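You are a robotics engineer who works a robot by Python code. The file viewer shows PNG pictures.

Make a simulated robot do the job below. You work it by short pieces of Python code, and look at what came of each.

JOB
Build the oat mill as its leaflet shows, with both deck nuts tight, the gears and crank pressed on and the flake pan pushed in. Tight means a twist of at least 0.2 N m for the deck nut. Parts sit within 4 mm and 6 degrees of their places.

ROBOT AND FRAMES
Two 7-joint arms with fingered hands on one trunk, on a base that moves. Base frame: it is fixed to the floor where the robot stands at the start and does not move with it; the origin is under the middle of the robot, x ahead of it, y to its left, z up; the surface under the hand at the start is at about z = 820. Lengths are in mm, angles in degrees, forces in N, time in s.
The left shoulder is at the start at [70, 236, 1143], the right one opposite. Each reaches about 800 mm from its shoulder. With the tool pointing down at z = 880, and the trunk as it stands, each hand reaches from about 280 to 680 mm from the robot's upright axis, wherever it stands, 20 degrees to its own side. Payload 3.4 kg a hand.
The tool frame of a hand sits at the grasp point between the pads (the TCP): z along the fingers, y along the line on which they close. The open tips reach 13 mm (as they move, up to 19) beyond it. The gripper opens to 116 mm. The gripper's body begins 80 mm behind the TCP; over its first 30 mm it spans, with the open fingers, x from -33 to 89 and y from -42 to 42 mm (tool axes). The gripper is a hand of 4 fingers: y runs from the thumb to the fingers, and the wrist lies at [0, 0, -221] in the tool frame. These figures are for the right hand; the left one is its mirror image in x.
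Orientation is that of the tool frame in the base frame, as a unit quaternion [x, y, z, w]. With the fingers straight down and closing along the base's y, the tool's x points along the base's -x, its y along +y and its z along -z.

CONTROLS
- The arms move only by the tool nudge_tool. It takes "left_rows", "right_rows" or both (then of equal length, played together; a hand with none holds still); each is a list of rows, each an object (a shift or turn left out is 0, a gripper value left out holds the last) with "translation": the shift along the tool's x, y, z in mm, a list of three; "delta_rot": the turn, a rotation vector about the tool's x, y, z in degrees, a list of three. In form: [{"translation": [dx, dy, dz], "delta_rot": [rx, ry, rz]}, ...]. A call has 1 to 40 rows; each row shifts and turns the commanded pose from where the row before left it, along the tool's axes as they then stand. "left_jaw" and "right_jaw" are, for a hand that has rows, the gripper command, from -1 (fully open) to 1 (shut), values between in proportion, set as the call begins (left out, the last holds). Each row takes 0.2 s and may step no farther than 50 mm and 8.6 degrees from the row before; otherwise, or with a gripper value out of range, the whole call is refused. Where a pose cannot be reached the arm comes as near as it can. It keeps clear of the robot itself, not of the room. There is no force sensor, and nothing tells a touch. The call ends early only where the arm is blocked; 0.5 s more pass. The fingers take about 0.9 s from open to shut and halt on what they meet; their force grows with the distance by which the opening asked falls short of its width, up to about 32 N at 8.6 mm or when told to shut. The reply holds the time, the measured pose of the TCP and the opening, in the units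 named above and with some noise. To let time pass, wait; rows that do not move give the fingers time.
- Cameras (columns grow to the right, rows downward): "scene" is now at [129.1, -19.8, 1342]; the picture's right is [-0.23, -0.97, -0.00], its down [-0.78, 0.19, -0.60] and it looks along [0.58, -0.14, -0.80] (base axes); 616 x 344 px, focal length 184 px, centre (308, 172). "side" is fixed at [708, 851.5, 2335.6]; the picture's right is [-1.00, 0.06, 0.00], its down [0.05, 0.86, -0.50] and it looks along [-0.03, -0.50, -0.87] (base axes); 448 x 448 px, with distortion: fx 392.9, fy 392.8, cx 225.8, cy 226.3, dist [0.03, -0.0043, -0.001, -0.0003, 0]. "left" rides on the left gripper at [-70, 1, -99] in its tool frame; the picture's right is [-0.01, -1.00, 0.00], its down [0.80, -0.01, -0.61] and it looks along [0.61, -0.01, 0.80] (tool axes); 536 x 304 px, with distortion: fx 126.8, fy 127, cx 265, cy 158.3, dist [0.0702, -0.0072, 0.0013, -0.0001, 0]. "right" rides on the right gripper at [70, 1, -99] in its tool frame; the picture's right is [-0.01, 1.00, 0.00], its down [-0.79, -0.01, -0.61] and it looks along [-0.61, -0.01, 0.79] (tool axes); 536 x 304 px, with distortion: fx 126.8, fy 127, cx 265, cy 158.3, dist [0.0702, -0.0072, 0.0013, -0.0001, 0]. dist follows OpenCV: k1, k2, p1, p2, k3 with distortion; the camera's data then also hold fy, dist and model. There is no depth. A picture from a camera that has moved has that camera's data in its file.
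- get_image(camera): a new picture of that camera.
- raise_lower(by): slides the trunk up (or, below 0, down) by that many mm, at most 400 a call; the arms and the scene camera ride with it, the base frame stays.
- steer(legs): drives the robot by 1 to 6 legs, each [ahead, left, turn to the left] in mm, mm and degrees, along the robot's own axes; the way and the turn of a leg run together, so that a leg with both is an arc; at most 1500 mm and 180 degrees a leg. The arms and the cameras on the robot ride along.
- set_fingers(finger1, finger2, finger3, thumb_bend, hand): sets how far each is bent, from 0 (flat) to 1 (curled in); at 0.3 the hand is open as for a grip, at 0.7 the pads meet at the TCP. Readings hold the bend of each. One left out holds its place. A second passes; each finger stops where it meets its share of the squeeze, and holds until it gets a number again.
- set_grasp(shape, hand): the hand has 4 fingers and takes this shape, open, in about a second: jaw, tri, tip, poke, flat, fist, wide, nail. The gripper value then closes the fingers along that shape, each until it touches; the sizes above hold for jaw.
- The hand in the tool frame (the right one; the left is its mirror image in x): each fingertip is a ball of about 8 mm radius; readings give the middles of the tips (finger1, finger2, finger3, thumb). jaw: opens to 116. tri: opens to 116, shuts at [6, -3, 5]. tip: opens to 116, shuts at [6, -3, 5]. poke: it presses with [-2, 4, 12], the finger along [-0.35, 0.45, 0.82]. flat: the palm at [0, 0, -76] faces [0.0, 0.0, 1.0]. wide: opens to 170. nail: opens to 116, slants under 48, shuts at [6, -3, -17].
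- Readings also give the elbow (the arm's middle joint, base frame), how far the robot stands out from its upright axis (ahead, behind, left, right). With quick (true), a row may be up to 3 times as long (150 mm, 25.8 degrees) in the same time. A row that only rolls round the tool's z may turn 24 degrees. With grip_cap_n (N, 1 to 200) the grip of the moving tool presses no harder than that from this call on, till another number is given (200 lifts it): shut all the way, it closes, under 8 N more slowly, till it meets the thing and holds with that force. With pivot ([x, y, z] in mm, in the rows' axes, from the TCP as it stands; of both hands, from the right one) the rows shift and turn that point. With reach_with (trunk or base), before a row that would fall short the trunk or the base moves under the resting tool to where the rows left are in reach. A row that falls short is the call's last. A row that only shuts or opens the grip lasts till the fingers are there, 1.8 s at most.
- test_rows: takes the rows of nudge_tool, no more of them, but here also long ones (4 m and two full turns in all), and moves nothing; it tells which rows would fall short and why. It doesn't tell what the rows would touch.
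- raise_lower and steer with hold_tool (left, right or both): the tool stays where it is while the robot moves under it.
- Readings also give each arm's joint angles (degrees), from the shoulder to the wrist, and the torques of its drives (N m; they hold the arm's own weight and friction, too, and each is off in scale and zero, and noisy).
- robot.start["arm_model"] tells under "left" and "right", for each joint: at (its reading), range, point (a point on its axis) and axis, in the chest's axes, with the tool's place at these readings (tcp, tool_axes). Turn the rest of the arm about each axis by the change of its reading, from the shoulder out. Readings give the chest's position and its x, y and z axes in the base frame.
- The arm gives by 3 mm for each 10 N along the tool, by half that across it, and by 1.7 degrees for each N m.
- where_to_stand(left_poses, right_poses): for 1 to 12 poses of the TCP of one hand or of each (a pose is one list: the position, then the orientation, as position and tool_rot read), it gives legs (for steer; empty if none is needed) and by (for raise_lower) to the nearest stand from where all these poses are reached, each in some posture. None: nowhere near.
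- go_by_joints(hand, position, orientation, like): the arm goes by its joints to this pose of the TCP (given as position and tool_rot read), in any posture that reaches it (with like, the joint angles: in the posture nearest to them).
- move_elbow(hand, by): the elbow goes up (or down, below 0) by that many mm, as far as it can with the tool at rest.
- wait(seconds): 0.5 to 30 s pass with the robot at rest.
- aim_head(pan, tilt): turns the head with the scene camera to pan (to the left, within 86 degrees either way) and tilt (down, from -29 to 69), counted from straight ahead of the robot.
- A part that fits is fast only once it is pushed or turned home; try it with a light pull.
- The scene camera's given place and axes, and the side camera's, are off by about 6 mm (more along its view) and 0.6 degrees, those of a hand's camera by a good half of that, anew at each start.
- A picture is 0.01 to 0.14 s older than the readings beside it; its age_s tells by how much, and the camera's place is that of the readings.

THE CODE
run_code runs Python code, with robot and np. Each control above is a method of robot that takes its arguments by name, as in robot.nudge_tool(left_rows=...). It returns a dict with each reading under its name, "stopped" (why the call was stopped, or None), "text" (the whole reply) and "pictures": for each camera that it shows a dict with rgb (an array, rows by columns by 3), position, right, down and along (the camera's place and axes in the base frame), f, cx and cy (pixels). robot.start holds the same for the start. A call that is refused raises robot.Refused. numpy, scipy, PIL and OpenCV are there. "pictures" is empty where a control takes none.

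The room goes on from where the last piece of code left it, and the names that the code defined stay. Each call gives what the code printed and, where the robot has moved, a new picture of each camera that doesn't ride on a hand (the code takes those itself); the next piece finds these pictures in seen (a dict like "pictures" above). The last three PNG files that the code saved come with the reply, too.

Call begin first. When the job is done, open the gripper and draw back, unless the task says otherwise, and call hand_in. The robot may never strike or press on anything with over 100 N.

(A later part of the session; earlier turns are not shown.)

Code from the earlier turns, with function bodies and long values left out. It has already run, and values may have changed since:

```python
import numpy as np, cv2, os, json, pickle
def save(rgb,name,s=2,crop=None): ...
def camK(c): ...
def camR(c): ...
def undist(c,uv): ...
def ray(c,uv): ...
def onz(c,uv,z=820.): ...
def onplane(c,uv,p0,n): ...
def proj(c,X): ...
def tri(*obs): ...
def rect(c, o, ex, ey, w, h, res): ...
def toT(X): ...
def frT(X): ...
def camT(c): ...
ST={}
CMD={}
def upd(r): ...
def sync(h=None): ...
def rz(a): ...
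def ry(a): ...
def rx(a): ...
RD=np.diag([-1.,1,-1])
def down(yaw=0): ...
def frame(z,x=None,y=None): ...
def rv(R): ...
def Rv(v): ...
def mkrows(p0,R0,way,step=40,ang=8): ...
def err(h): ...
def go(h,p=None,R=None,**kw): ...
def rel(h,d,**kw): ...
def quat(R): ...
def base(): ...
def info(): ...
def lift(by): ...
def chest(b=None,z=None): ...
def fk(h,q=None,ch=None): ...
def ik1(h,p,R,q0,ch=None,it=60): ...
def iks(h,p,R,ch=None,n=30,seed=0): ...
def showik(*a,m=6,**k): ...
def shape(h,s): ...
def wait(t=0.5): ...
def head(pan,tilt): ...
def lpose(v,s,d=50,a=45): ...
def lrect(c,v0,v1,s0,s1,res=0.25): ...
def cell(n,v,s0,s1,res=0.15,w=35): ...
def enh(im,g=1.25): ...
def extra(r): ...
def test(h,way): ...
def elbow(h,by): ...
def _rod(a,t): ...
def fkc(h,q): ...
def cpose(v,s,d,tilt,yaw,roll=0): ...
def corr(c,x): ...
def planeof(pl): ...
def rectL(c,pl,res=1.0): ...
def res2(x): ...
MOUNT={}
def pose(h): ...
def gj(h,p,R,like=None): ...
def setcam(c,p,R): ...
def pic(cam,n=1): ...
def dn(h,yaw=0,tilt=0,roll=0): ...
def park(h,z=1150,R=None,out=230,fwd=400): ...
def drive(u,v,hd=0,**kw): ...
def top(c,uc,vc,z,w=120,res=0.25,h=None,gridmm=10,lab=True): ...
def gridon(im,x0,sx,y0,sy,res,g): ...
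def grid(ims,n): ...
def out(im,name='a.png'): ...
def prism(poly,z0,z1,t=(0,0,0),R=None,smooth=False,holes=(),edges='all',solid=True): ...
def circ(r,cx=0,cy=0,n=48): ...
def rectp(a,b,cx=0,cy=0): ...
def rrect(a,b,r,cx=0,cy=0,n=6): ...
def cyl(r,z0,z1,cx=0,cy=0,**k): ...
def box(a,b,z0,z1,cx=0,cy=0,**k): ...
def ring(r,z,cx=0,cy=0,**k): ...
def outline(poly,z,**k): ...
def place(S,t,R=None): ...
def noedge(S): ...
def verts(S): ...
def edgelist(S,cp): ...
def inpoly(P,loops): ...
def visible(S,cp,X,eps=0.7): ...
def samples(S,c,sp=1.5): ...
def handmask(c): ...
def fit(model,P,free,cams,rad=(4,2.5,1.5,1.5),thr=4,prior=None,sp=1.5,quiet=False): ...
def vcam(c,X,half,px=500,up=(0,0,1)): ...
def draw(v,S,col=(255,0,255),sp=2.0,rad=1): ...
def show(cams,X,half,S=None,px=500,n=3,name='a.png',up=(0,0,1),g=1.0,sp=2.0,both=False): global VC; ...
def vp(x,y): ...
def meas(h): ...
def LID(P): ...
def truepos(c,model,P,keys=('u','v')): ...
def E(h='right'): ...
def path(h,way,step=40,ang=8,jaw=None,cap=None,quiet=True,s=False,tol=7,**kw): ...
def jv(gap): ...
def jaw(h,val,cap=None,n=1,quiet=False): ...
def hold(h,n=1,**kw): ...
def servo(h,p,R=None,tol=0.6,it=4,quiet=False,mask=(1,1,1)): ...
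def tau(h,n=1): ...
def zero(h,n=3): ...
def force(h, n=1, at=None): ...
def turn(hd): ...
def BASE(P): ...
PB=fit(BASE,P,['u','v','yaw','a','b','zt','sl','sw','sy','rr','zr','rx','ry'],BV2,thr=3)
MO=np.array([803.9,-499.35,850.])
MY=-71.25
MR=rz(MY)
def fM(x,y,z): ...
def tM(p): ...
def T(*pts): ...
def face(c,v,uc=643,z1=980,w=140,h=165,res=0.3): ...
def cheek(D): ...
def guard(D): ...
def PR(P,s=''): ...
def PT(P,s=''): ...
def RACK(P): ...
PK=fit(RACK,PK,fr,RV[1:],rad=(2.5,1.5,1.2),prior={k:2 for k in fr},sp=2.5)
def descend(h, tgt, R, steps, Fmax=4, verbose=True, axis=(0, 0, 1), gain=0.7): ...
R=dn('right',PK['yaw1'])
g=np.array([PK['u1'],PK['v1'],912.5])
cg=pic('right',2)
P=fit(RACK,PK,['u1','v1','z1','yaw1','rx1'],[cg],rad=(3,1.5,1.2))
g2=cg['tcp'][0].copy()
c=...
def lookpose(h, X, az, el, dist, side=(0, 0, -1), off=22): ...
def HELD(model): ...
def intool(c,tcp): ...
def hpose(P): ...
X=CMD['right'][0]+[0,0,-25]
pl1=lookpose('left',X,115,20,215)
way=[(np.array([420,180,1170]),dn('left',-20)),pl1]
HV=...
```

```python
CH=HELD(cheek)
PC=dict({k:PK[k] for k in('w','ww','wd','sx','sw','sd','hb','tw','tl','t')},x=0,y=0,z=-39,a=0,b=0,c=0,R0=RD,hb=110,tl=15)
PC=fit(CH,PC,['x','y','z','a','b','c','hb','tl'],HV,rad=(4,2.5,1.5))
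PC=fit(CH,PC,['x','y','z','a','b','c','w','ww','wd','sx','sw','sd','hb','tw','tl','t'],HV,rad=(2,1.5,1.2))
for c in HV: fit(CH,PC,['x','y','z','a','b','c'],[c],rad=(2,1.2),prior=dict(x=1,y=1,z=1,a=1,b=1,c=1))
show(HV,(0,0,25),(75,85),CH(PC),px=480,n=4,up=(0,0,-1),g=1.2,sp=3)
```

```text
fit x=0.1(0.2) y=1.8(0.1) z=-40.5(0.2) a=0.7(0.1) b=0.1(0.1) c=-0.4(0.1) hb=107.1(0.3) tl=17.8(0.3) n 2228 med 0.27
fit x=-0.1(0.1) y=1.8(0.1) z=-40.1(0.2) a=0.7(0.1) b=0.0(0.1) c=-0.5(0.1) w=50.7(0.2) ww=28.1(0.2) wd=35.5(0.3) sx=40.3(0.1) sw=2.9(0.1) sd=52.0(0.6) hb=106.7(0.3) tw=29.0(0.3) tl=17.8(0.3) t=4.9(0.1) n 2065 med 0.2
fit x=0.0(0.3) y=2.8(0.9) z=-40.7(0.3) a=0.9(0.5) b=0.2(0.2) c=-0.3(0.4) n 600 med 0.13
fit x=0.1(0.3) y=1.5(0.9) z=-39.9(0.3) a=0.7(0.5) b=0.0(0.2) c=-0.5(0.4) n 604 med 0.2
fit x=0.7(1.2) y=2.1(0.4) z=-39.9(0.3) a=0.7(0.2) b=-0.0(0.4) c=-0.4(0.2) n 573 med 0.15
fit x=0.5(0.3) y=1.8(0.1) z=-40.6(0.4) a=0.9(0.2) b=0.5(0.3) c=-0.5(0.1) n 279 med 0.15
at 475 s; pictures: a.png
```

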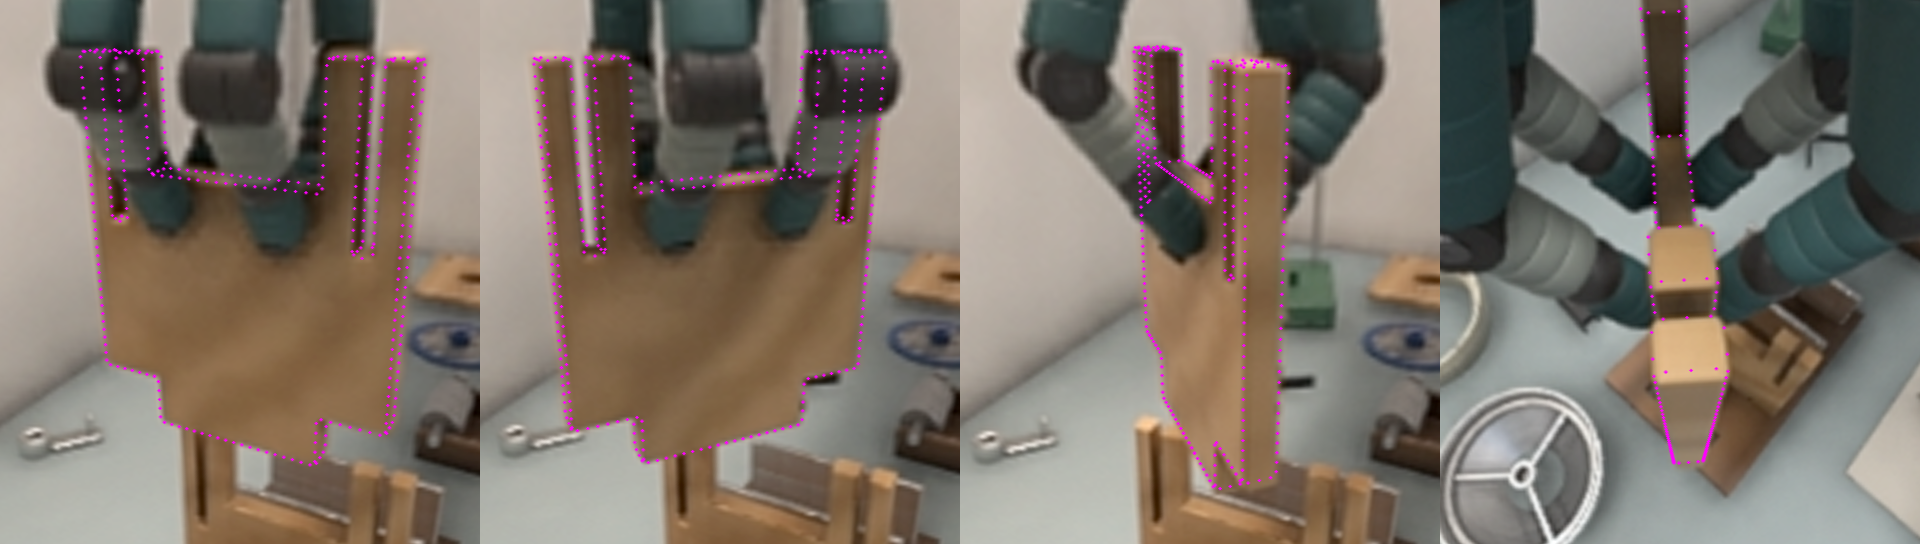

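```python
def toolfor(P,p,R):
    t,Rh=hpose(P);Rt=R@Rh.T;return np.array(p,float)-Rt@t,Rt
LEFTBACK=(pl1[0]-pl1[1][:,2]*80,pl1[1]);go('left',*LEFTBACK)
tg,R=toolfor(PC,fM(0,36,106.7),MR);print(tg)
path('right',[(CMD['right'][0]+[0,0,45],None),([720,-300,1113],dn('right',-45)),(np.r_[tg[:2],1113],R),(tg+[0,0,50],R)],step=30)
servo('right',tg+[0,0,32],R,tol=0.7);print(toT(ST['right_elbow']),ST['right_joint angles'])
c=pic('right',2);held=place(CH(PC),*c['tcp'])
P=fit(lambda P:BASE(P)+noedge(held),PB,['u','v','yaw'],[c],thr=3,rad=(3,1.5,1.2))
fit(CH,PC,['x','y','z','a','b','c'],[intool(c,c['tcp'])],rad=(2,1.2),prior=dict(x=1,y=1,z=1,a=1,b=1,c=1))
show([c],fM(0,36,30),(100,80),[BASE(PB)+noedge(held),held],px=1000,n=1,g=1.3,sp=3)
```

```text
[ 836.7 -488.2  916.6]
servo right [ 837.9 -487.7  948.6] e [-1.2 -0.4 -0. ] [-0.3 -0.1  0.3] n 4
[ 591.6 -551.1 1349.7] [38.8, 90.8, -77.2, 75.9, 101.9, -52.3, 2.7]
fit u=804.7(0.1) v=-498.9(0.1) yaw=-71.1(0.1) n 528 med 0.12
fit x=0.7(0.2) y=0.9(0.1) z=-40.4(0.3) a=-0.2(0.2) b=0.1(0.3) c=-0.7(0.1) n 288 med 0.11
at 485 s; pictures: scene, side, a.png
```

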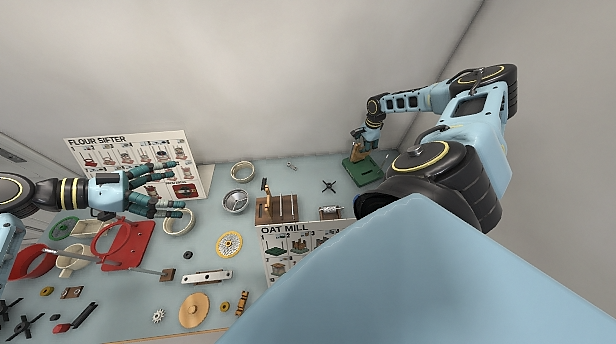

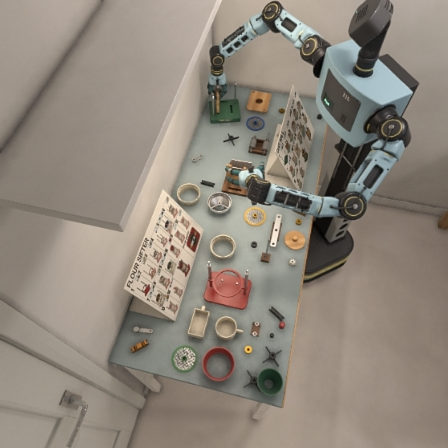

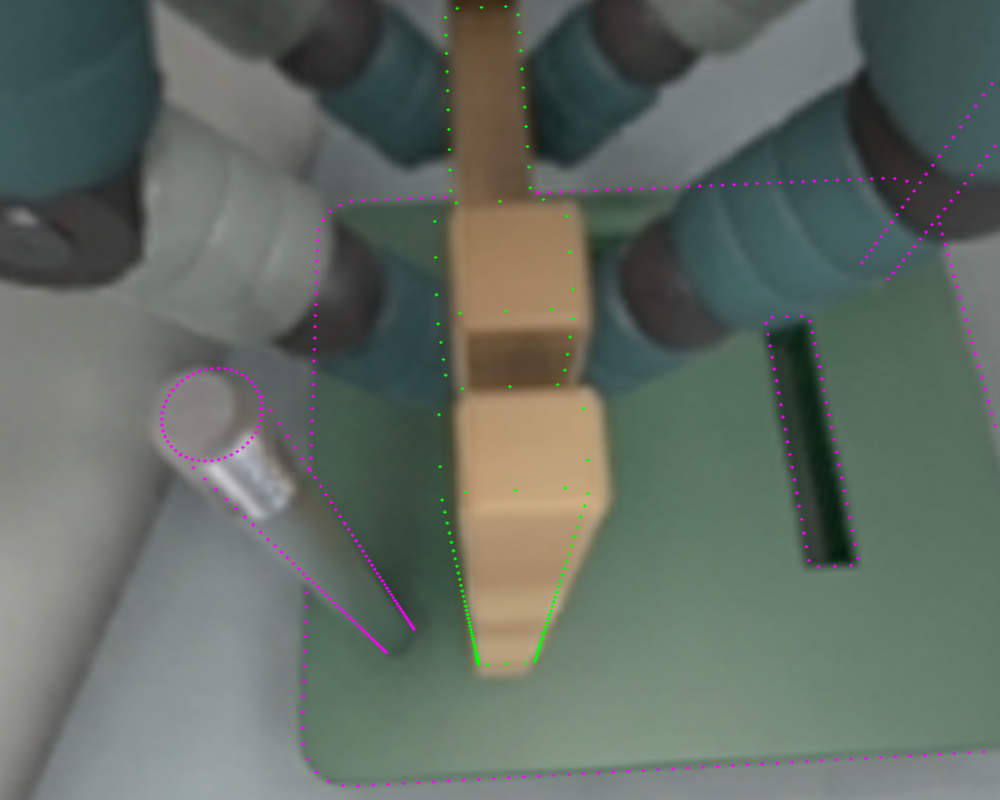

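```python
def refit(model,P,h='right',extra=None,c=None,pr=1.0,keys='xyzabc',quiet=False,rad=(2.5,1.5,1.2)):
    c=c or pic(h,2)
    return fit(model,P,list(keys),[intool(c,c['tcp'])],rad=rad,prior={k:pr for k in 'xyzabc'},quiet=quiet)
def insert(h,tgt,R,steps,Fmax=5,axis=(0,0,1),gain=0.6,verbose=True,frameR=None,at=None):
    tgt=np.array(tgt,float);ax=np.array(axis,float);m=meas(h);FR=MR if frameR is None else frameR
    for s in steps:
        e=tgt+ax*s-m[0];ea=e@ax;el=e-ax*ea;er=rv(R@m[1].T)
        go(h,CMD[h][0]+ax*np.clip(ea,-12,12)+gain*el,Rv(0.4*er)@CMD[h][1],step=3,tol=20)
        m=meas(h);F=force(h,at=at)
        if verbose: print(' s',s,'e',(m[0]-tgt)@FR,'F',F@FR)
        if F@ax>Fmax or np.linalg.norm(F)>2*Fmax: print(' force stop');return False,(m[0]-tgt)@ax
    return True,(m[0]-tgt)@ax
PC2=refit(CH,PC,keys='yac')
tg,R=toolfor(PC2,fM(0,36,106.7),MR);tg+=[0.3,0.1,0]
servo('right',tg+[0,0,26],R,tol=0.7);rel('right',(0,0,-2));zero('right')
print(insert('right',tg,R,[21,19,17,15,13,10,7,4,2,0,-1.5]))
c=pic('right',2);show([c],fM(0,36,30),(100,80),None,px=800,n=1,g=1.3)
```

```text
fit y=0.8(0.1) a=-0.1(0.2) c=-0.7(0.1) n 280 med 0.17
servo right [ 836.9 -487.8  942.9] e [ 0.5 -0.1 -0.3] [-0.1  0.  -0.3] n 4
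 s 21 e [-0.4 -0.  21.8] F [-0.8 -0.3  3.6]
 s 19 e [-0.7  0.1 21.9] F [-0.4  0.4  8.4]
 force stop
(False, np.float64(21.925798423321794))
at 491 s; pictures: scene, side, a.png
```

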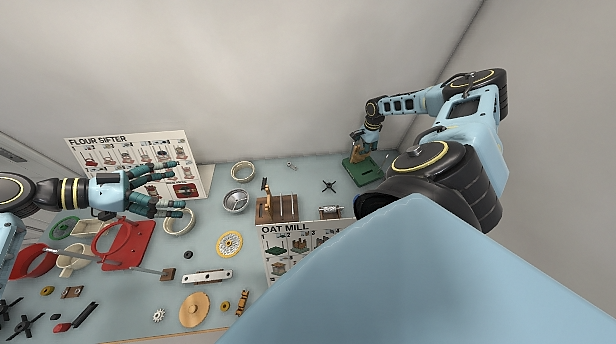

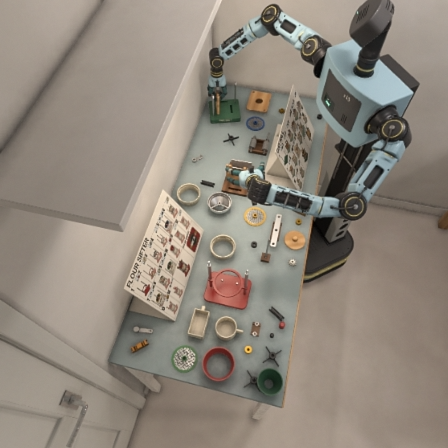

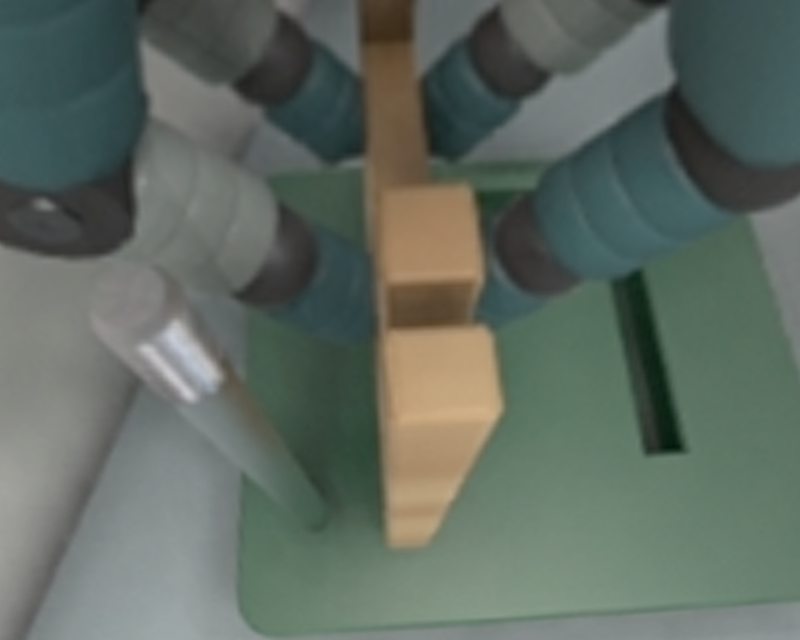

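```python
rel('right',(0,0,7),step=3);c=pic('right',4);print(force('right'),tM(c['tcp'][0]))
PC.update(w=51.5,sx=41,hb=109,tl=18.5,tw=29.5)
PC2=refit(CH,dict(PC,y=0.8,a=-0.3),c=c,keys='xyzabc',rad=(3,2,1.2));PC2=fit(CH,PC2,['x','y','z','a','b','c','hb'],[intool(c,c['tcp'])],rad=(1.5,1.2),prior=dict(x=1,y=1,z=1,a=1,b=0.3,c=1,hb=2))
held=place(CH(PC2),*c['tcp'])
P=fit(lambda P:BASE(P)+noedge(held),PB,['u','v','yaw','zt'],[c],thr=3,rad=(2,1.5,1.2))
def inbase(P,c,Ph,pts):
    t,Rh=hpose(Ph);p,R=c['tcp'];X=(np.array(pts,float)@Rh.T+t)@R.T+p
    return (X-[P['u'],P['v'],P['zt']])@rz(P['yaw'])
print(inbase(P,c,PC2,[[-29,0,-127.5],[29,0,-127.5],[0,0,0]]))
show([c],fM(0,36,20),(100,80),[BASE(P)+noedge(held),held],px=1400,n=1,g=1.3,sp=3)
```

```text
[-0.1  0.1 -0.5] [ 0.3 34.1 90.9]
fit x=-0.3(0.2) y=0.6(0.1) z=-39.7(0.3) a=-0.5(0.1) b=0.0(0.2) c=-1.2(0.1) n 520 med 0.07
fit x=-0.3(0.2) y=0.6(0.1) z=-39.7(0.3) a=-0.5(0.1) b=0.1(0.2) c=-1.2(0.1) hb=109.5(4.3) n 523 med 0.07
fit u=804.2(0.1) v=-498.6(0.1) yaw=-71.1(0.1) zt=850.3(0.3) n 546 med 0.12
[[-28.   34.7   2.9]
 [ 30.   34.8   2.7]
 [  1.5  34.4 130.3]]
at 492 s; pictures: scene, side, a.png
```

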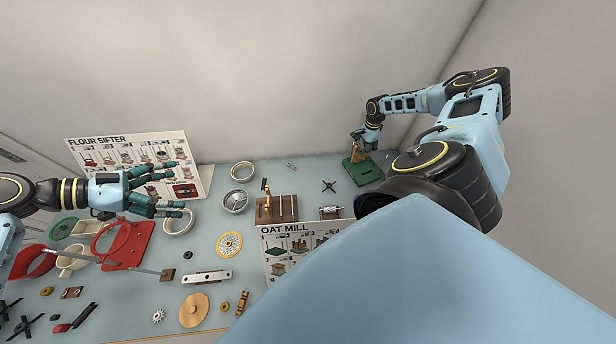

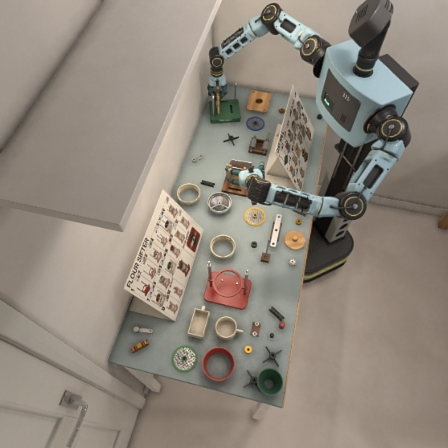

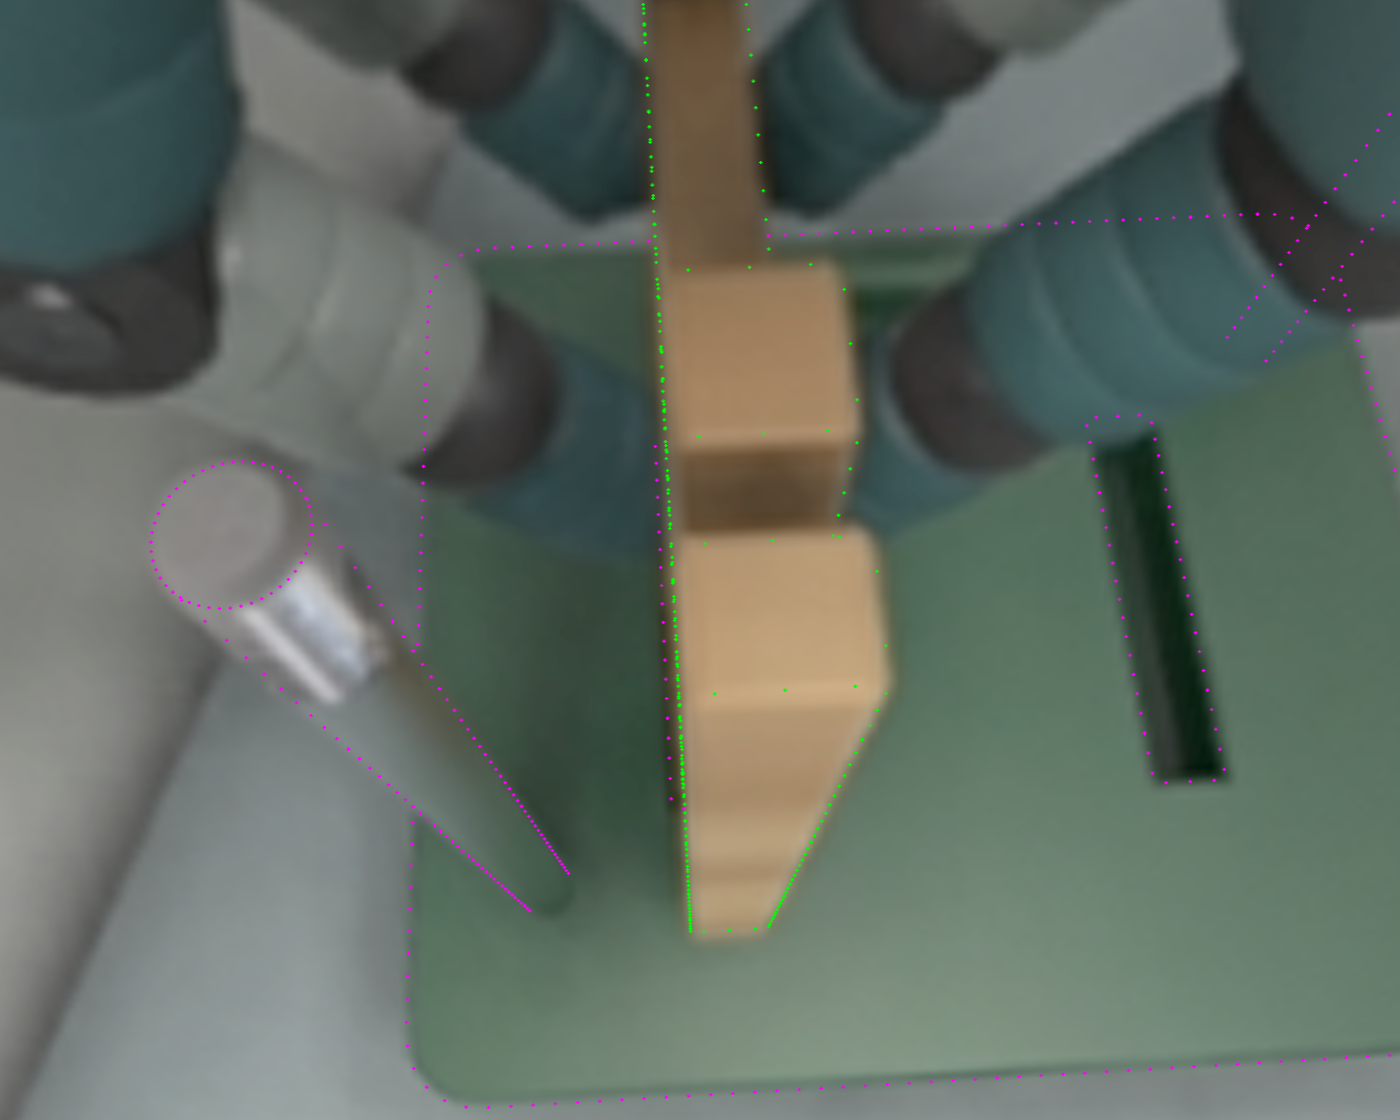

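```python
STATIC=[]   # parts already in the mill, in the mill frame
def MILL(P,edges=True):
    S=place(STATIC,(P['u'],P['v'],P['zt']),rz(P['yaw']))
    return BASE(P)+(S if edges else noedge(S))
def vis(h,model,Ph,keys='yac',n=2,rk=('u','v','yaw'),sp=2.0,rad=(2.5,1.5,1.2)):
    c=pic(h,n)
    if keys: Ph=refit(model,Ph,h,c=c,keys=keys,quiet=True)
    held=place(model(Ph),*c['tcp'])
    P=fit(lambda P:MILL(P)+noedge(held),PB,list(rk),[c],thr=3,rad=rad,quiet=True,prior=dict(u=1,v=1,yaw=0.3,zt=1),sp=sp)
    t,Rh=hpose(Ph);p,R=c['tcp'];Rb=rz(P['yaw'])
    return (p+R@t-[P['u'],P['v'],P['zt']])@Rb,Rb.T@R@Rh,Ph,c,P
def vstep(h,o,Ro,lead,want,Rw,gain=0.7,rg=0.6,axis=(0,0,1),clip=6):
    # o,Ro: part pose in the mill frame; lead: point of the part; want: where it should be
    ax=np.array(axis,float);L=o+Ro@np.array(lead,float);e=np.array(want,float)-L;ea=e@ax;el=e-ax*ea
    w=rv(Rw@Ro.T)*rg;dR=MR@Rv(w)@MR.T;Lw=fM(*L);p=pose(h)[0]
    d=MR@(gain*el+ax*np.clip(ea,-clip,clip))+(dR@(p-Lw)-(p-Lw))
    go(h,CMD[h][0]+d,dR@CMD[h][1],step=3,tol=20)
def vinsert(h,model,Ph,lead,want,steps,Rw=np.eye(3),Fmax=5,keys='yac',gain=0.7,rg=0.6,axis=(0,0,1),tol=None,rk=('u','v','yaw')):
    ax=np.array(axis,float);want=np.array(want,float)
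    o,Ro,Ph,c,P=vis(h,model,Ph,keys,rk=rk)
    for s in steps:
        for k in range(1 if tol is None else 5):
            vstep(h,o,Ro,lead,want+ax*s,Rw,gain,rg,axis)
            o,Ro,Ph,c,P=vis(h,model,Ph,keys,rk=rk);F=force(h,at=fM(*(o+Ro@np.array(lead,float))))@MR;e=o+Ro@np.array(lead,float)-want
            print(' s',s,'e',e,'rot',rv(Ro@Rw.T),'F',F)
            if tol is None or np.linalg.norm(e-ax*(e@ax))<tol: break
        if F@ax>Fmax or np.linalg.norm(F)>2*Fmax: print(' force stop');return False,Ph,c,P
    return True,Ph,c,P
lead=(0,0,-127.5);want=(0,36,-18.5)
ok,PC2,c,P=vinsert('right',CH,PC2,lead,want,[21.5],tol=0.35)
ok,PC2,c,P=vinsert('right',CH,PC2,lead,want,[18.5,16.5,14.5,11])
show([c],fM(0,36,20),(100,80),None,px=800,n=1,g=1.3)
```

```text
s 21.5 e [ 0.5 -0.1 21. ] rot [-0.  -0.1 -0. ] F [ 0.3 -0.1 -0.4]
 s 21.5 e [-0.7 -0.  22.3] rot [-0.1 -0.2  0.2] F [-0.   0.2 -1.4]
 s 21.5 e [-0.1 -0.6 21.9] rot [-0.  -0.2  0.1] F [-0.   0.1  0.3]
 s 21.5 e [ 0.1  1.3 21.1] rot [ 0.3  0.2 -0.4] F [-0.  -0.1 -0.4]
 s 21.5 e [-0.2  1.1 22.1] rot [0.2 0.1 0.2] F [-0.  -0.  -0.1]
 s 18.5 e [-0.6  0.4 18.9] rot [0.2 0.2 0.2] F [-0.2  0.   0.8]
 s 16.5 e [ 0.1  0.7 19. ] rot [ 0.3 -0.3 -0.2] F [-1.3  0.   6.6]
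 force stop
at 496 s; pictures: scene, side, a.png
```

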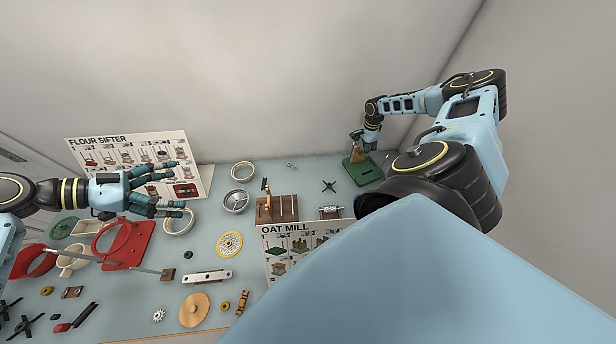

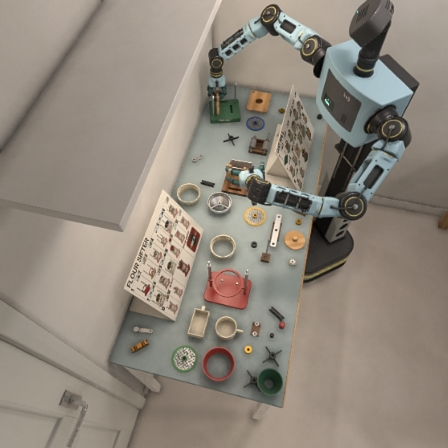

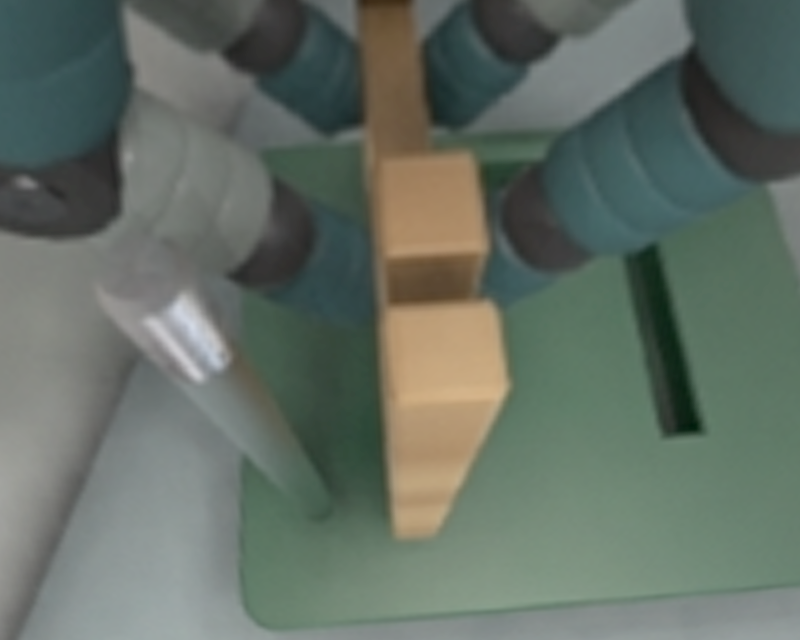

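```python
def wiggle(h,pts,Rf=None,step=3):
    Rf=MR if Rf is None else Rf;p0=CMD[h][0].copy()
    path(h,[(p0+Rf@np.array(p,float),None) for p in pts],step=step,tol=25)
def state(h,model,Ph,lead,want,keys='yac',Rw=np.eye(3),rk=('u','v','yaw')):
    o,Ro,Ph,c,P=vis(h,model,Ph,keys,rk=rk);L=o+Ro@np.array(lead,float);F=force(h,at=fM(*L))@MR
    print(' e',L-np.array(want,float),'rot',rv(Ro@Rw.T),'F',F,'cmd-meas',(CMD[h][0]-c['tcp'][0])@MR);return L-np.array(want,float),F,Ph,c
wiggle('right',[(0,0,0.8)]);e,F,PC2,c=state('right',CH,PC2,lead,want)
for i in range(5):
    wiggle('right',[(0,-0.6,0)]);e,F,PC2,c=state('right',CH,PC2,lead,want)
    if e[2]<17.8: break
```

```text
e [ 0.1  0.7 18.9] rot [ 0.2 -0.2 -0.2] F [-1.5  0.1  5.6] cmd-meas [-1.  -2.7 -3. ]
 e [ 1.2 -0.4 17.5] rot [ 0.1 -0.2 -0.3] F [-0.1  0.4 -0. ] cmd-meas [-1.2 -2.  -1.6]
at 497 s; pictures: scene, side
```

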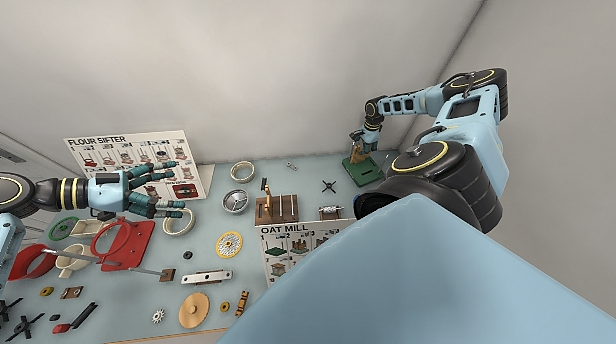

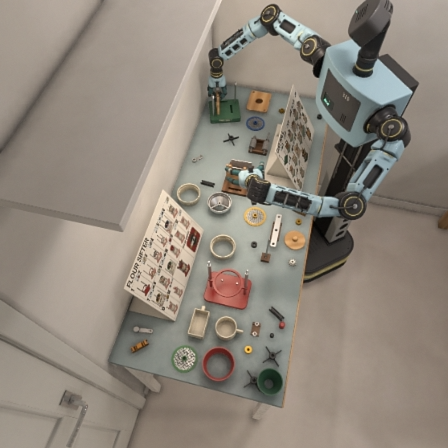

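```python
ok,PC2,c,P=vinsert('right',CH,PC2,lead,want,[15,12,8,4,1.5,0,-1.5],gain=0.4,rg=0.3,Fmax=7)
show([c],fM(0,36,20),(100,80),None,px=800,n=1,g=1.3)
```

```text
s 15 e [ 1.1 -0.5 14.4] rot [ 0.2 -0.3 -0.4] F [-0.3  0.2  1.9]
 s 12 e [ 0.2 -0.2 12.4] rot [ 0.  -0.2 -0.1] F [0.  0.3 0. ]
 s 8 e [-0.1 -0.   7. ] rot [ 0.2  0.1 -0. ] F [ 1.1 -0.  -0.1]
 s 4 e [-0.1 -0.   4.2] rot [ 0.2  0.1 -0.1] F [0.9 0.2 0.2]
 s 1.5 e [-0.1 -0.2  1.7] rot [-0.3  0.1  0.4] F [ 0.2 -0.3 -0.5]
 s 0 e [-0.1 -0.2  1.2] rot [-0.2  0.1  0.4] F [ 0.5 -0.   2.3]
 s -1.5 e [-0.2 -0.2  1.1] rot [-0.3  0.2  0.3] F [ 0.3 -0.1  6.9]
at 502 s; pictures: scene, side, a.png
```

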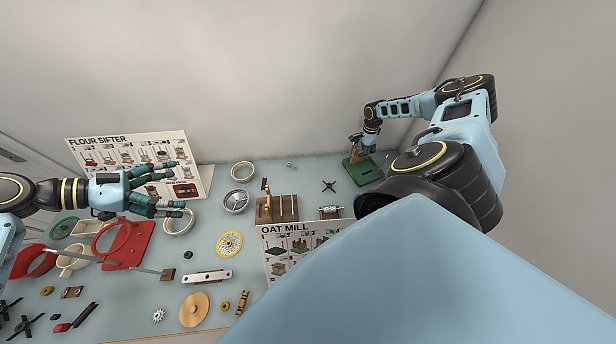

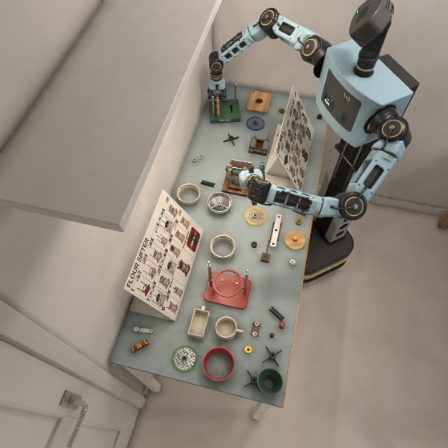

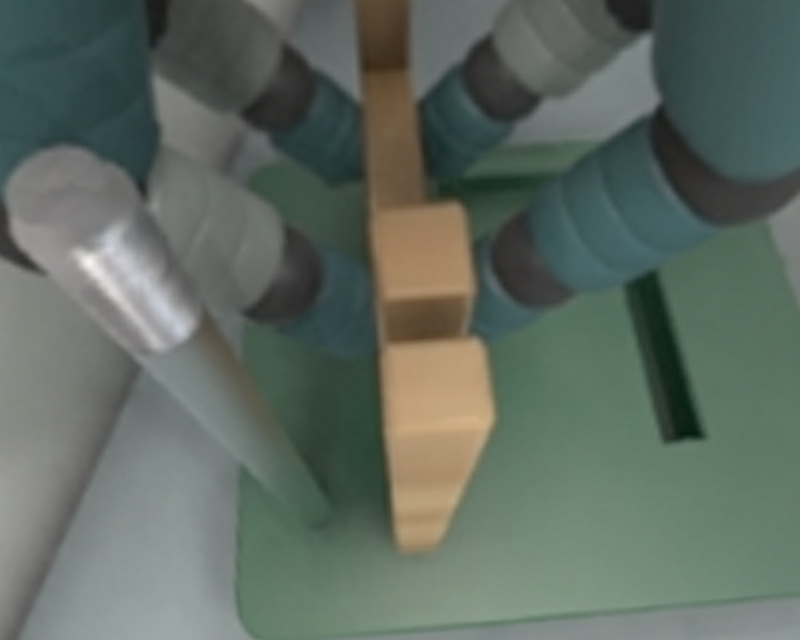

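```python
rel('right',(0,0,2));jaw('right',jv(24),n=2);rel('right',(0,0,20),step=7);rel('right',(0,0,85),step=25);wait()
DC=dict(w=51.6,ww=28.1,wd=36,sx=41,sw=2.7,sd=54,hb=110,tw=29.5,tl=18,t=4.9)
def one(model,D):
    def f(P): return place(place(model(D),(P['x'],P['y'],P['z']),Rv([P['a'],P['b'],P['c']])@P.get('R0',np.eye(3))),MO,MR)
    return f
ca=pic('right',2);go('right',fM(-20,-20,175),dn('right',-45));wait();cb=pic('right',2)
Q1=fit(lambda P:one(cheek,DC)(P)+noedge(BASE(PB)),dict(x=0,y=36,z=110,a=0,b=0,c=0),list('xyzabc'),[ca,cb],rad=(3,1.5,1.2))
show([ca,cb],fM(0,36,60),(90,90),one(cheek,DC)(Q1),px=600,n=2,g=1.3,sp=3)
R=dn('right',-0.5);g=np.array([PK['u2'],PK['v2'],907])
path('right',[([700,-300,1060],dn('right',-20)),(g+[0,0,130],R),(g+[0,0,65],R)],jaw=jv(22));servo('right',g+[0,0,58],R,tol=0.8)
def RACK2(P): return [s for i,s in enumerate(RACK(P)) if i not in GONE]
GONE=[1]
c=pic('right',2);P=fit(RACK2,PK,['u2','v2','yaw2'],[c],rad=(3,1.5,1.2));zero('right')
if abs(P['u2']-PK['u2'])<2 and abs(P['v2']-PK['v2'])<2 and descend('right',g,R,[35,18,10,4,0],Fmax=4.5):
    jaw('right',1,cap=200,n=3);g2=meas('right')[0]
    if descend('right',g2,R,[3,8,16,28],Fmax=8):
        go('right',[637,-30,1070],step=20)
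```

```text
right jaw 0.59 gap 25.5 tips [[19.0, 20.1, 3.7], [-19.6, 20.5, 4.1], [-18.6, -20.2, 3.5], [17.7, -19.8, 4.1]]
fit x=-0.9(0.2) y=36.2(0.2) z=110.5(0.6) a=-0.0(0.2) b=-0.1(0.3) c=0.2(0.2) n 1150 med 0.13
servo right [637.9 -65.8 965.1] e [-1.   0.  -0.1] [ 0.   0.  -0.2] n 4
fit u2=637.8(0.3) v2=-66.0(0.1) yaw2=0.3(0.2) n 717 med 0.15
 s 35 e [ 1.9 -0.1 34.9] F [ 0.4 -0.2  0.6]
 s 18 e [-0.3  0.3 18.9] F [ 0.1  0.1 -0.1]
 s 10 e [-0.4 -0.7  9.1] F [ 0.4 -0.5  1.2]
 s 4 e [-0.1  0.7  4.4] F [ 0.5 -0.   0.7]
 s 0 e [-0.  -0.8 -0. ] F [ 0.5 -0.1  0.9]
right jaw 1 gap 5.8 tips [[19.1, 10.9, 4.3], [-19.3, 10.6, 5.0], [-18.5, -9.3, 3.6], [18.0, -8.2, 2.7]]
 s 3 e [0.8 0.3 3. ] F [ 0.7  1.2 -2.3]
 s 8 e [0.6 0.6 7.8] F [ 0.7  1.  -1.6]
 s 16 e [ 0.2 -1.7 17.7] F [ 0.4  0.3 -1.9]
 s 28 e [-1.4  0.6 29. ] F [ 0.4  0.2 -1.5]
at 528 s; pictures: scene, side, a.png
```

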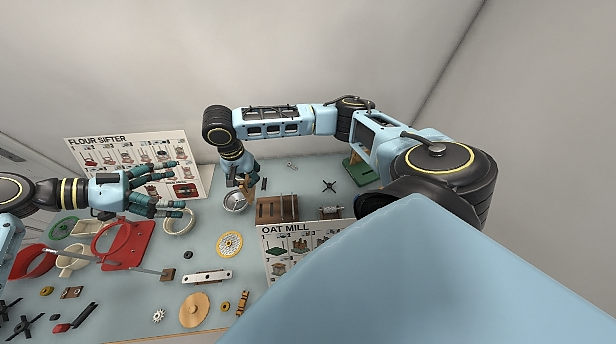

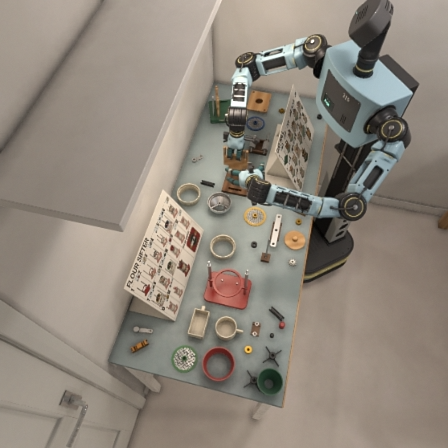

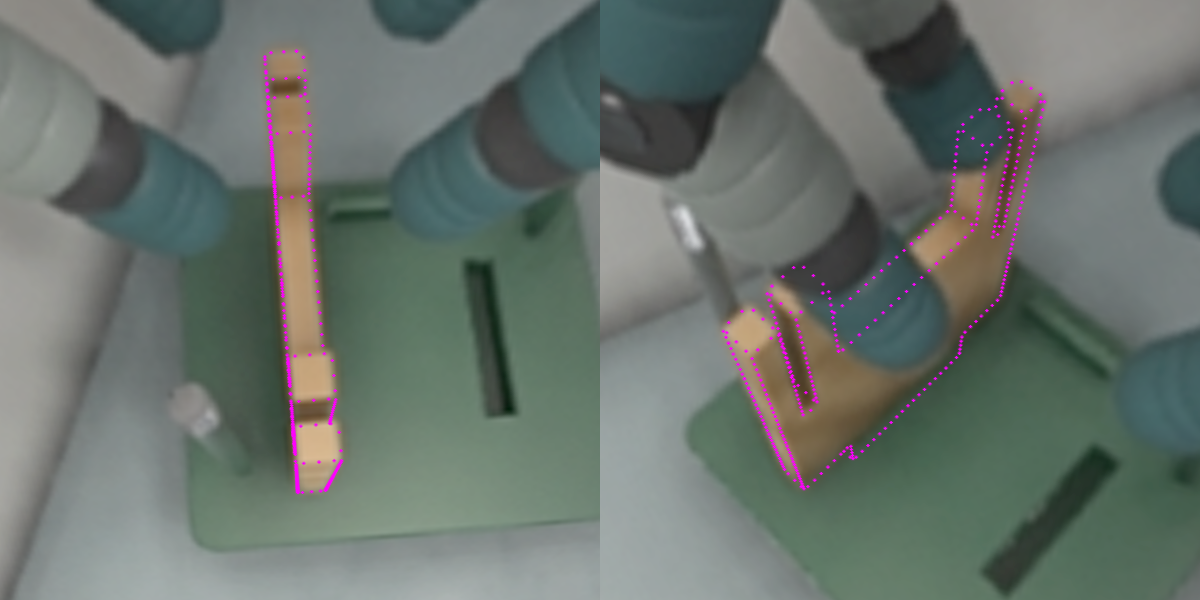

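```python
def autoins(h,model,Ph,lead,want,s0,s1,Rw=np.eye(3),keys='yac',pat=None,Fc=3.2,Fmax=10,ds=2.0,axis=(0,0,1),maxn=45,rk=('u','v','yaw'),gain=0.6,rg=0.4,verbose=True):
    # go from s0 to s1 (distances along axis); on contact search laterally under a light load
    ax=np.array(axis,float);want=np.array(want,float);lead=np.array(lead,float)
    if pat is None: pat=[(0,0.7),(0,-0.7),(0.8,0),(-0.8,0),(0,1.4),(0,-1.4),(1.5,0.5),(-1.5,-0.5),(1.5,-0.5),(-1.5,0.5),(0,2.1),(0,-2.1)]
    b1,b2=(np.array([1.,0,0]),np.array([0,1.,0])) if abs(ax[2])>0.9 else (np.array([1.,0,0]),np.array([0,0,1.]))
    k=-1;off=np.zeros(3)
    for i in range(maxn):
        o,Ro,Ph,c,P=vis(h,model,Ph,keys,rk=rk);L=o+Ro@lead;e=L-want;s=e@ax;el=e-ax*s;F=force(h,at=fM(*L))@MR;Fa=F@ax
        if verbose: print(' e',e,'rot',rv(Ro@Rw.T),'F',F,'k',k)
        if s<=s1+0.4: return True,Ph,c
        if Fa>Fmax+4 or np.linalg.norm(F-ax*Fa)>Fmax: print('force stop');return False,Ph,c
        if Fa<Fc:
            if k>=0: off=el*0.6;k=-1
            vstep(h,o,Ro,lead,want+off+ax*max(s1-0.5,s-ds),Rw,gain,rg,axis)
        else:
            if k>=len(pat): print('search failed');return False,Ph,c
            t=np.zeros(3) if k<0 else b1*pat[k][0]+b2*pat[k][1]
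            k+=1;d=np.clip(t-el,-2,2)+ax*np.clip((Fa-4.5)/3.5,-0.4,1.5)
            wiggle(h,[d])
    return False,Ph,c
STATIC=place(cheek(DC),(-0.5,36.1,110))
PC=dict(PC,**DC);PC.update(x=0,y=0.8,z=-40.7,a=0,b=0,c=0)
PC=refit(CH,PC,rad=(4,2.5,1.5,1.2),pr=2)
tg,R=toolfor(PC,fM(0,-36,110),MR)
path('right',[(CMD['right'][0]+[0,0,45],None),([720,-300,1115],dn('right',-45)),(np.r_[tg[:2],1115],R),(tg+[0,0,50],R)],step=30)
servo('right',tg+[0,0,28],R,tol=1.0);rel('right',(0,0,-2));zero('right')
lead=(0,0,-128);want=(0,-36,-18)
ok,PC,c,P=vinsert('right',CH,PC,lead,want,[22],tol=0.6)
ok,PC,c=autoins('right',CH,PC,lead,want,22,12)
if ok: ok,PC,c,P=vinsert('right',CH,PC,lead,want,[8,4,1,-0.5,-2],gain=0.4,rg=0.3,Fmax=5)
show([c],fM(0,-20,20),(100,80),None,px=700,n=1,g=1.3)
```

```text
fit x=-0.6(0.2) y=1.9(0.1) z=-42.6(0.3) a=0.6(0.2) b=0.8(0.2) c=1.3(0.1) n 306 med 0.1
servo right [ 767.6 -511.8  945.1] e [0.8 0.4 0.3] [-0.2  0.2  0.1] n 3
 s 22 e [ 0.8 -0.7 22.5] rot [ 0.2 -0.1  0.2] F [-0.2  0.2 -0.3]
 s 22 e [ 0.9  0.4 21.6] rot [ 0.3 -0.1  0.1] F [ 0.1 -0.2  0.8]
 s 22 e [-0.  -0.2 21.1] rot [-0.2  0.1  0.1] F [ 0.2 -0.1 -0.2]
 e [-0.  -0.2 21.1] rot [-0.2  0.1  0.1] F [ 0.2 -0.1 -0.2] k -1
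 e [-0.1 -0.  20.5] rot [-0.2  0.2  0.2] F [-0.2 -0.1  1.4] k -1
 e [ 0.   0.1 17.6] rot [ 0.1  0.  -0.3] F [-0.1  0.2  0.7] k -1
 e [-0.   0.3 15.7] rot [0.  0.  0.2] F [-0.2  0.1  1. ] k -1
 e [ 0.   0.2 14.5] rot [ 0.1 -0.1  0.2] F [-0.3  0.   1. ] k -1
 e [-0.2  0.2 11.4] rot [ 0.1 -0.   0.1] F [-0.4 -0.2  2. ] k -1
 s 8 e [0.1 0.2 8.6] rot [ 0.9  0.1 -0.2] F [-0.4  0.9  0.2]
 s 4 e [0.2 0.7 3.3] rot [ 0.6 -0.1 -0.4] F [-1.4  0.   0.9]
 s 1 e [0.4 0.3 2.6] rot [0.5 0.1 0.3] F [-1.9 -0.   1.4]
 s -0.5 e [0.1 0.5 0.6] rot [0.5 0.  0.2] F [-2.1  0.1  5.8]
 force stop
at 546 s; pictures: scene, side, a.png
```

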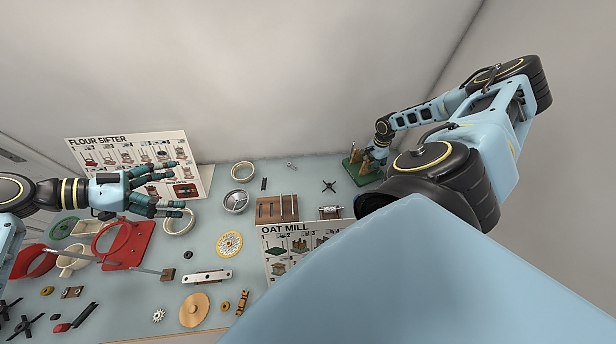

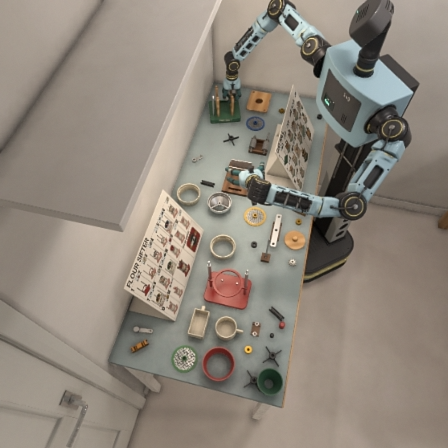

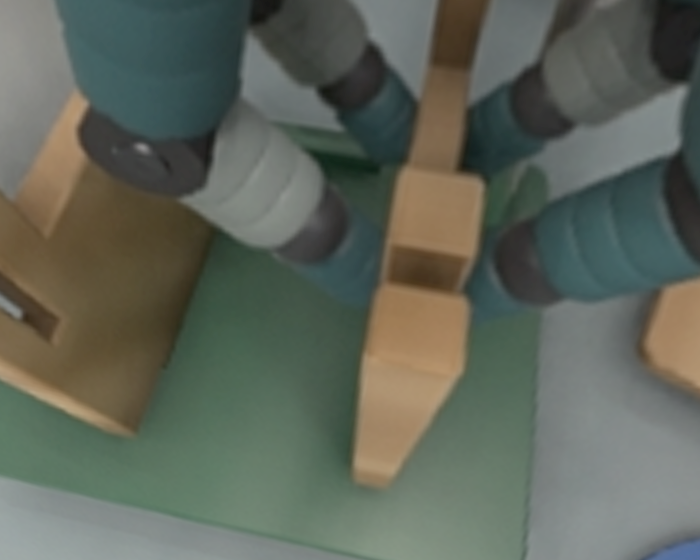

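```python
rel('right',(0,0,2));jaw('right',jv(24),n=2);rel('right',(0,0,20),step=7);rel('right',(0,0,85),step=25)
MVW=[]
jaw('right',-1)
for p,y in [((0,0,165),MY),((0,-30,165),MY+90),((-20,0,165),MY+45)]:
    go('right',fM(*p),dn('right',y));wait();MVW.append(pic('right',2))
def TWO(P):
    S=[]
    for s in '12': S+=place(cheek(P),(P['x'+s],P['y'+s],P['z'+s]),Rv([P['a'+s],P['b'+s],P['c'+s]]))
    return place(S,(P['u'],P['v'],P['zt']),rz(P['yaw']))+BASE(P)
Q=dict(PB,**DC);Q.update(x1=0,y1=36,z1=110,a1=0,b1=0,c1=0,x2=0,y2=-36,z2=110,a2=0,b2=0,c2=0);Q['sw_']=0
def TWO(P):
    S=[]
    for s in '12': S+=place(cheek({k:P['c_'+k] for k in DC}),(P['x'+s],P['y'+s],P['z'+s]),Rv([P['a'+s],P['b'+s],P['c'+s]]))
    return place(S,(P['u'],P['v'],P['zt']),rz(P['yaw']))+BASE(P)
Q.update(PB);Q.update({'c_'+k:v for k,v in DC.items()})
Q=fit(TWO,Q,['u','v','yaw']+[k+s for s in '12' for k in 'xyzac']+['c_w','c_ww','c_sx','c_sw','c_t','c_wd'],MVW,rad=(2,1.5,1.2),sp=2)
show(MVW,fM(0,0,80),(90,90),TWO(Q),px=620,n=3,g=1.3,sp=3)
R=dn('right',0);g=np.array([PK['u3'],PK['v3'],876.5]);GONE=[1,2]
path('right',[([700,-300,1060],dn('right',-20)),(g+[0,0,130],R),(g+[0,0,40],R)],jaw=jv(16));servo('right',g+[0,0,32],R,tol=0.8)
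c=pic('right',2);P=fit(RACK2,PK,['u3','v3','yaw3','z3'],[c],rad=(3,1.5,1.2));zero('right');show([c],g,(90,70),RACK2(P),px=700,n=1,name='b.png',sp=3)
```

```text
right jaw 0.59 gap 24.7 tips [[18.9, 20.6, 4.6], [-18.3, 20.6, 4.0], [-18.6, -20.5, 5.6], [17.6, -20.3, 4.1]]
right jaw -1 gap 114.7 tips [[19.3, 65.6, 4.2], [-18.3, 65.6, 5.4], [-19.0, -66.9, 5.3], [17.7, -65.8, 3.9]]
fit u=804.0(0.1) v=-499.4(0.1) yaw=-71.4(0.1) x1=-0.4(0.2) y1=35.7(0.3) z1=110.7(0.5) a1=0.2(0.3) c1=-0.2(0.3) x2=0.5(0.2) y2=-35.8(0.2) z2=110.8(0.4) a2=-0.3(0.2) c2=0.2(0.2) c_w=51.1(0.2) c_ww=28.1(0.2) c_sx=40.9(0.1) c_sw=2.6(0.1) c_t=4.8(0.1) c_wd=36.6(0.6) n 3953 med 0.2
pose [ 643.2 -110.1  911.2] aim [ 636.6 -110.6  916.5] err [ 6.5  0.5 -5.3] [-0.2 -0.1 -0.3] q [48.9, 48.7, -81.5, 101.3, 58.4, -73.7, 5.1]
Traceback (most recent call last):
  File "code68", line 20, in <module>
    path('right',[([700,-300,1060],dn('right',-20)),(g+[0,0,130],R),(g+[0,0,40],R)],jaw=jv(16));servo('right',g+[0,0,32],R,tol=0.8)
    ~~~~^^^^^^^^^^^^^^^^^^^^^^^^^^^^^^^^^^^^^^^^^^^^^^^^^^^^^^^^^^^^^^^^^^^^^^^^^^^^^^^^^^^^^^^
RuntimeError: stopped or short
at 563 s; pictures: scene, side, a.png
```

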